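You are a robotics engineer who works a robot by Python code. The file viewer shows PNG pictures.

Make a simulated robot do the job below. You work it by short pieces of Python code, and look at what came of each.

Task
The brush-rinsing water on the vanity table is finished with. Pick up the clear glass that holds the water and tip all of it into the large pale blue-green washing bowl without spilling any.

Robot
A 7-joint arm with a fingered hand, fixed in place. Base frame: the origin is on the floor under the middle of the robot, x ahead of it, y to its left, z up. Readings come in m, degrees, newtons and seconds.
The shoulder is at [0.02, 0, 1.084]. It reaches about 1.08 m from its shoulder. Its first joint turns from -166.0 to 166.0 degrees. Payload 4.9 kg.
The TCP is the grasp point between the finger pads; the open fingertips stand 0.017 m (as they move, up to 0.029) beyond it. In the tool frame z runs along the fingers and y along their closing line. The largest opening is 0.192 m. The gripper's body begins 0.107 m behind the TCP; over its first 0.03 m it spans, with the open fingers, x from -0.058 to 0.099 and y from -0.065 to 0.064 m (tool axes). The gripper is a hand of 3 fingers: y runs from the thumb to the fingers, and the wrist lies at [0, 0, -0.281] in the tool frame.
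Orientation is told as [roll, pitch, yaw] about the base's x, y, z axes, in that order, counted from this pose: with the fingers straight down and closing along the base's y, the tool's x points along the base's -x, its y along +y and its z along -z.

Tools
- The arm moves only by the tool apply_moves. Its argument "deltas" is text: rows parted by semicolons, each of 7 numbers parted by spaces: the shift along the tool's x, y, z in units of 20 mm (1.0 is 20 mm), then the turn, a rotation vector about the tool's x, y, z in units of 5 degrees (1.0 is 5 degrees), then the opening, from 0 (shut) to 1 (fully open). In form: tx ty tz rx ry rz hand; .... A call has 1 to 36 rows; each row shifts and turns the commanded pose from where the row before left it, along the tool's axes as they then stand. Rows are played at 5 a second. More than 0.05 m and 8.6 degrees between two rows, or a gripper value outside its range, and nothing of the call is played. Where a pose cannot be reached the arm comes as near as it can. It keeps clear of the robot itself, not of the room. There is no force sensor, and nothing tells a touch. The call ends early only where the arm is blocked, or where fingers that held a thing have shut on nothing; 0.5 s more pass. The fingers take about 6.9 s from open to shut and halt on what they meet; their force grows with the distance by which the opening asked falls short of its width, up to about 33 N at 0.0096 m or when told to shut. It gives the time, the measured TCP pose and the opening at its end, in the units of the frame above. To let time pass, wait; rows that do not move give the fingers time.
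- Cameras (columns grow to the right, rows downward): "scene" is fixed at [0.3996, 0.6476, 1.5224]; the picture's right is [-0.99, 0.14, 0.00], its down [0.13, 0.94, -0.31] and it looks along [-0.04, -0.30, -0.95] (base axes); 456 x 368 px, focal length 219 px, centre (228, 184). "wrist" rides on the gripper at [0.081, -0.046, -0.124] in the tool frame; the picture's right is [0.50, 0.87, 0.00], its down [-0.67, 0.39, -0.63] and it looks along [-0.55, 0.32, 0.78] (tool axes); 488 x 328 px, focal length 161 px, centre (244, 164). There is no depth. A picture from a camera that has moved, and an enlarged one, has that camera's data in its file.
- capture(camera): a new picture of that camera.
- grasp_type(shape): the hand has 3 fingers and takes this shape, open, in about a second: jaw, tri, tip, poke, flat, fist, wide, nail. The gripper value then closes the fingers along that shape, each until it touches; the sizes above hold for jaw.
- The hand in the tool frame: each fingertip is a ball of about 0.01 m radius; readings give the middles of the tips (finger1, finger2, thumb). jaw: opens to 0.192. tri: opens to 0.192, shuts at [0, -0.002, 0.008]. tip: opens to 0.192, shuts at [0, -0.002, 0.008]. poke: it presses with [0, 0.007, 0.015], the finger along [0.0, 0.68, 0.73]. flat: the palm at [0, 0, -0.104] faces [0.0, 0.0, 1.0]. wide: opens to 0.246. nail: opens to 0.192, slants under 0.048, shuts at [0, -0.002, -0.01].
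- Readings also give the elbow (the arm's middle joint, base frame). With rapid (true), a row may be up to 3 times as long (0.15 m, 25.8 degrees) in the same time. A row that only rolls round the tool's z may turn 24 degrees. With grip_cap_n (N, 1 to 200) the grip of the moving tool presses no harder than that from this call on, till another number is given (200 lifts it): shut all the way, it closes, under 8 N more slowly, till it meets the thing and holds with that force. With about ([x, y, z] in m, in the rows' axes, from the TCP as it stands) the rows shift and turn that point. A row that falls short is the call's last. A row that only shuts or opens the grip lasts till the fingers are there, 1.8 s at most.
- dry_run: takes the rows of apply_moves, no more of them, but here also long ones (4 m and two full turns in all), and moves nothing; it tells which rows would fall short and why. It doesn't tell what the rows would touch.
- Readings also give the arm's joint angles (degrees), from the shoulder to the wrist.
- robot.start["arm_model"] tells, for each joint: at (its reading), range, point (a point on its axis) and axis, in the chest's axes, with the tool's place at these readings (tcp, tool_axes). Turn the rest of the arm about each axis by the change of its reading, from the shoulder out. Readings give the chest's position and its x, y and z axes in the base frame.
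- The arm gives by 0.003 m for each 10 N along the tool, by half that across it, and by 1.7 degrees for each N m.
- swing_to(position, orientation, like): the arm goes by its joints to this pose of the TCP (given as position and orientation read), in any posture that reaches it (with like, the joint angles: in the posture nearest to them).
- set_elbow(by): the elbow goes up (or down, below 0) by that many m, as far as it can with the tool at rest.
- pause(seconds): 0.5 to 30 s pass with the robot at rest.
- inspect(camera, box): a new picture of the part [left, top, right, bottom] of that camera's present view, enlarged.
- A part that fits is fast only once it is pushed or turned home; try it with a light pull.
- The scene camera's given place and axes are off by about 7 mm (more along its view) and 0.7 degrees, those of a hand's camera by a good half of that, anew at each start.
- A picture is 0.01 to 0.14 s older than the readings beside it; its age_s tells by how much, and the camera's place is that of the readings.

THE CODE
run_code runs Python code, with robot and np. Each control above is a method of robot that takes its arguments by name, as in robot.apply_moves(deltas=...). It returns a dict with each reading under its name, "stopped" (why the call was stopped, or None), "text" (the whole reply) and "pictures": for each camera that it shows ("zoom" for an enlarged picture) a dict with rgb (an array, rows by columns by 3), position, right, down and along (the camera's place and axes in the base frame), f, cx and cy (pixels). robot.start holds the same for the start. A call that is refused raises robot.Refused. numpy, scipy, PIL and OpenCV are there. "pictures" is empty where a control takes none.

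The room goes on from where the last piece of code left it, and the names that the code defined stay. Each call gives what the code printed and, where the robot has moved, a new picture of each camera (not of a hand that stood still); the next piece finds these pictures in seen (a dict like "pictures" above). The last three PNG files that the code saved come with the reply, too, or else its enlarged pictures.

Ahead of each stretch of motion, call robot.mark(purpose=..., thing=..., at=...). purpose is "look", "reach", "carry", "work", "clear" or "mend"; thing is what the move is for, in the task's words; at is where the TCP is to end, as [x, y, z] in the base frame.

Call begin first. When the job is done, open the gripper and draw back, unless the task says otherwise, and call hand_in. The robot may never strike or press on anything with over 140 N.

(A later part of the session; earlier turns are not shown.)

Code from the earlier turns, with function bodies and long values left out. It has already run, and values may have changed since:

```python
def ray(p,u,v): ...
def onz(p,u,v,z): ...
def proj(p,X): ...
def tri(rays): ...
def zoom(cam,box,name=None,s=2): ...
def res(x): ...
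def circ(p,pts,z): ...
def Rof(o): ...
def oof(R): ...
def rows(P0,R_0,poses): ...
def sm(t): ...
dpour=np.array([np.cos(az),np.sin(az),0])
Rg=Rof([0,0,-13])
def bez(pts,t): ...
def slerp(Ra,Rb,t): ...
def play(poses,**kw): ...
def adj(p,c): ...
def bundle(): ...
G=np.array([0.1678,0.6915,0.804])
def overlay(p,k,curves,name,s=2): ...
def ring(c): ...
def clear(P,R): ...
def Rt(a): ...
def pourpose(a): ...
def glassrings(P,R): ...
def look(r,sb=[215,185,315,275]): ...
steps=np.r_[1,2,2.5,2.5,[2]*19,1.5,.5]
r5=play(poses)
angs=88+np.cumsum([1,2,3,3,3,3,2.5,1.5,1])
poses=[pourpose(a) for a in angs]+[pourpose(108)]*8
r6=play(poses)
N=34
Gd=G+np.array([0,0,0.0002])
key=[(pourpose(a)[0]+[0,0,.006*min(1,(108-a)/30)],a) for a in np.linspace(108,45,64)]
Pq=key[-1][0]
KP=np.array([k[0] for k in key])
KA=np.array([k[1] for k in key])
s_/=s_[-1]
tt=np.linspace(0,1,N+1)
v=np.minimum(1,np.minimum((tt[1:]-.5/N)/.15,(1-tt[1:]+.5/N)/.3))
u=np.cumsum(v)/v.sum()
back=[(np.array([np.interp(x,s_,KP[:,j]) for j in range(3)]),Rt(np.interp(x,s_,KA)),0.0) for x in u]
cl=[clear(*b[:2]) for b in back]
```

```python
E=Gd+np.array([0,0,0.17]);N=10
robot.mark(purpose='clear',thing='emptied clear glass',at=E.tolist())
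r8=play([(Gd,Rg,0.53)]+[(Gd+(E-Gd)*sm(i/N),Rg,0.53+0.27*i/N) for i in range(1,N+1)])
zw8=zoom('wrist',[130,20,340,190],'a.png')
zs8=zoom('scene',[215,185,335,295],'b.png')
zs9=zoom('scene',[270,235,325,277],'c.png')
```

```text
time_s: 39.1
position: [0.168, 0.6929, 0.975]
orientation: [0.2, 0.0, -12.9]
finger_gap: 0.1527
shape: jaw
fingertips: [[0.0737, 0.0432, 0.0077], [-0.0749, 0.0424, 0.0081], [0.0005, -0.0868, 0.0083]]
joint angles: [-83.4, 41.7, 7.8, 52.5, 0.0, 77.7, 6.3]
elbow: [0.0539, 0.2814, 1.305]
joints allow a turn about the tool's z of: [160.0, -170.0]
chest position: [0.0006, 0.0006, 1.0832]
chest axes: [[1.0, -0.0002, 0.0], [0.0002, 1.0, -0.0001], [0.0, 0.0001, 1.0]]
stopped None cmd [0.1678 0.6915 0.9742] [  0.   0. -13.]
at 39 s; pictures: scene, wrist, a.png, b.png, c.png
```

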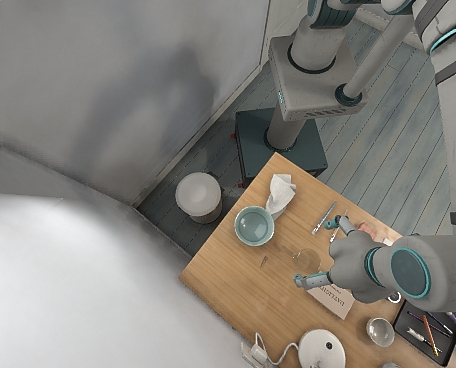

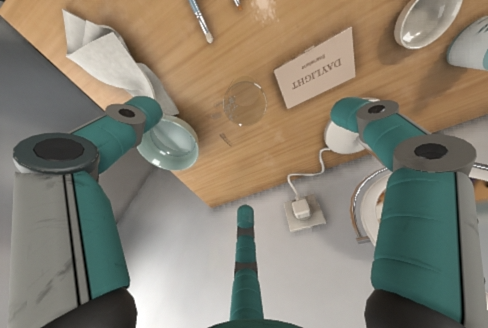

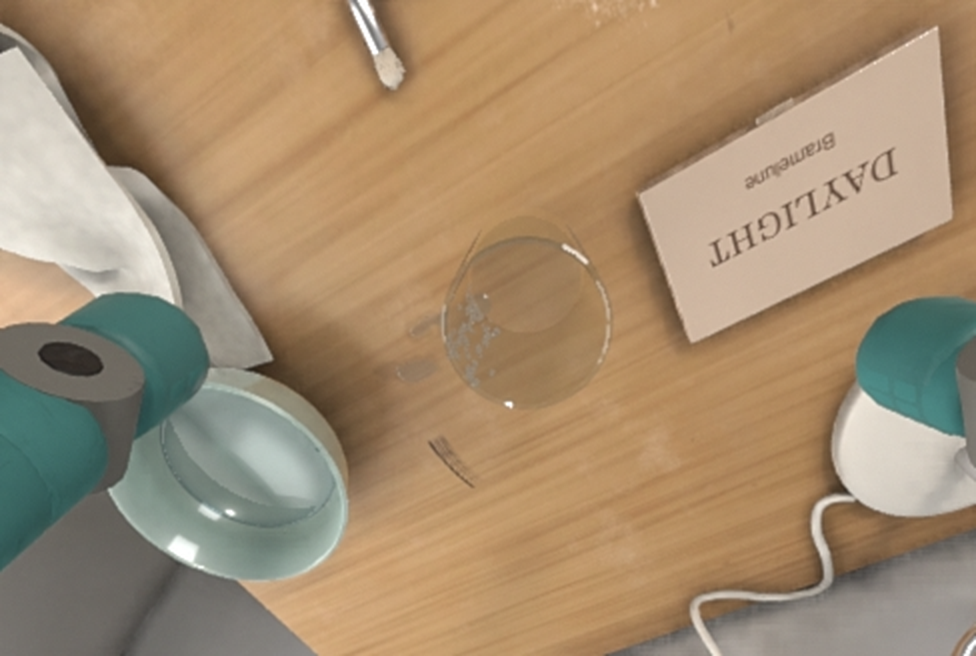

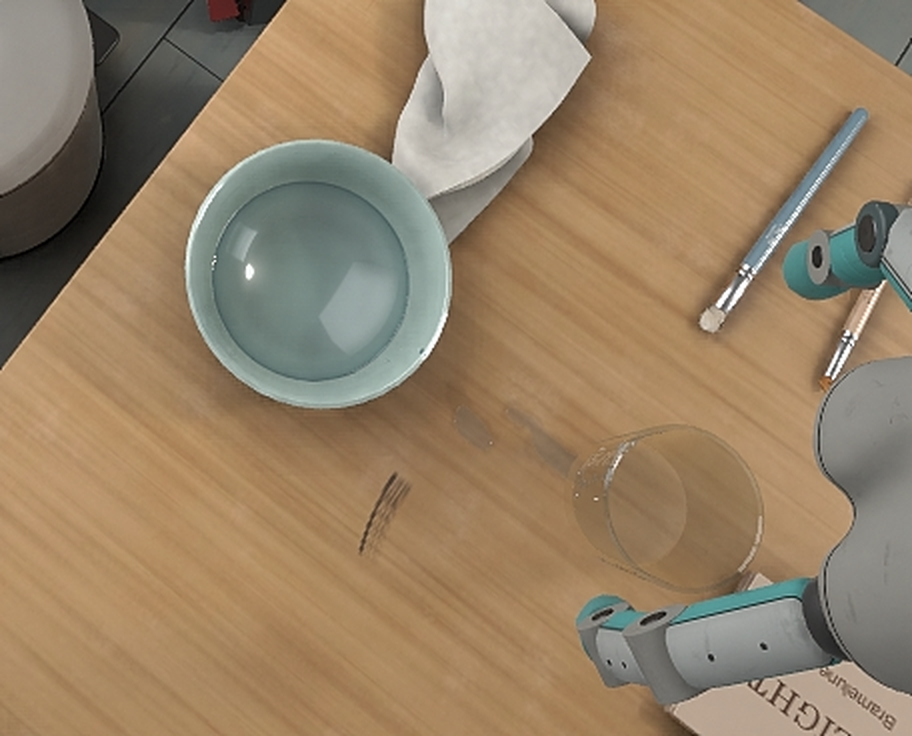

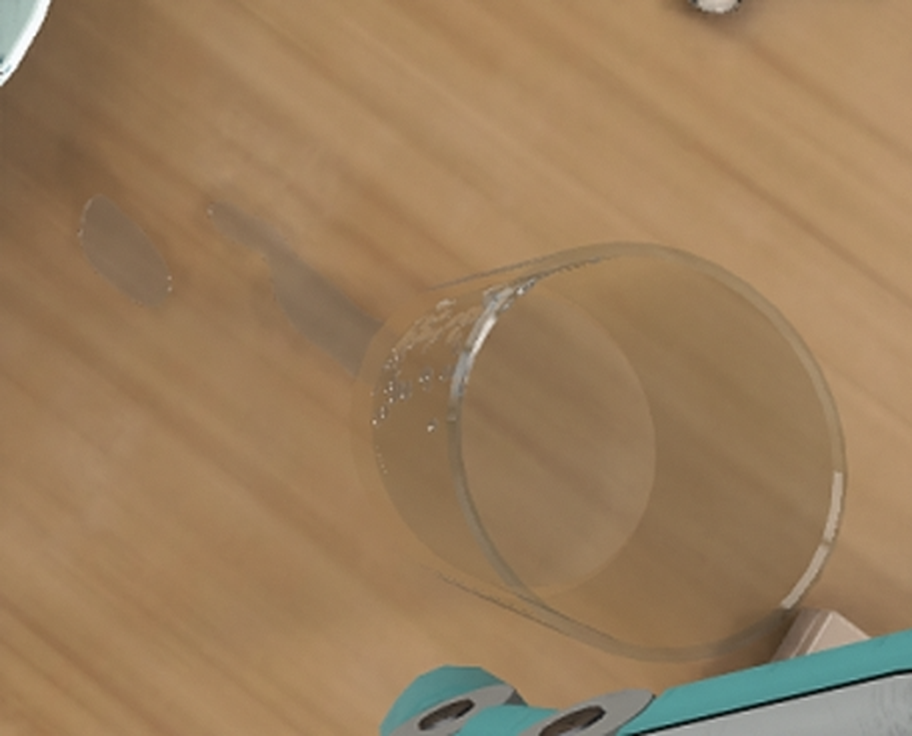

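Request:
hand_in()

```text
Handed in.
```

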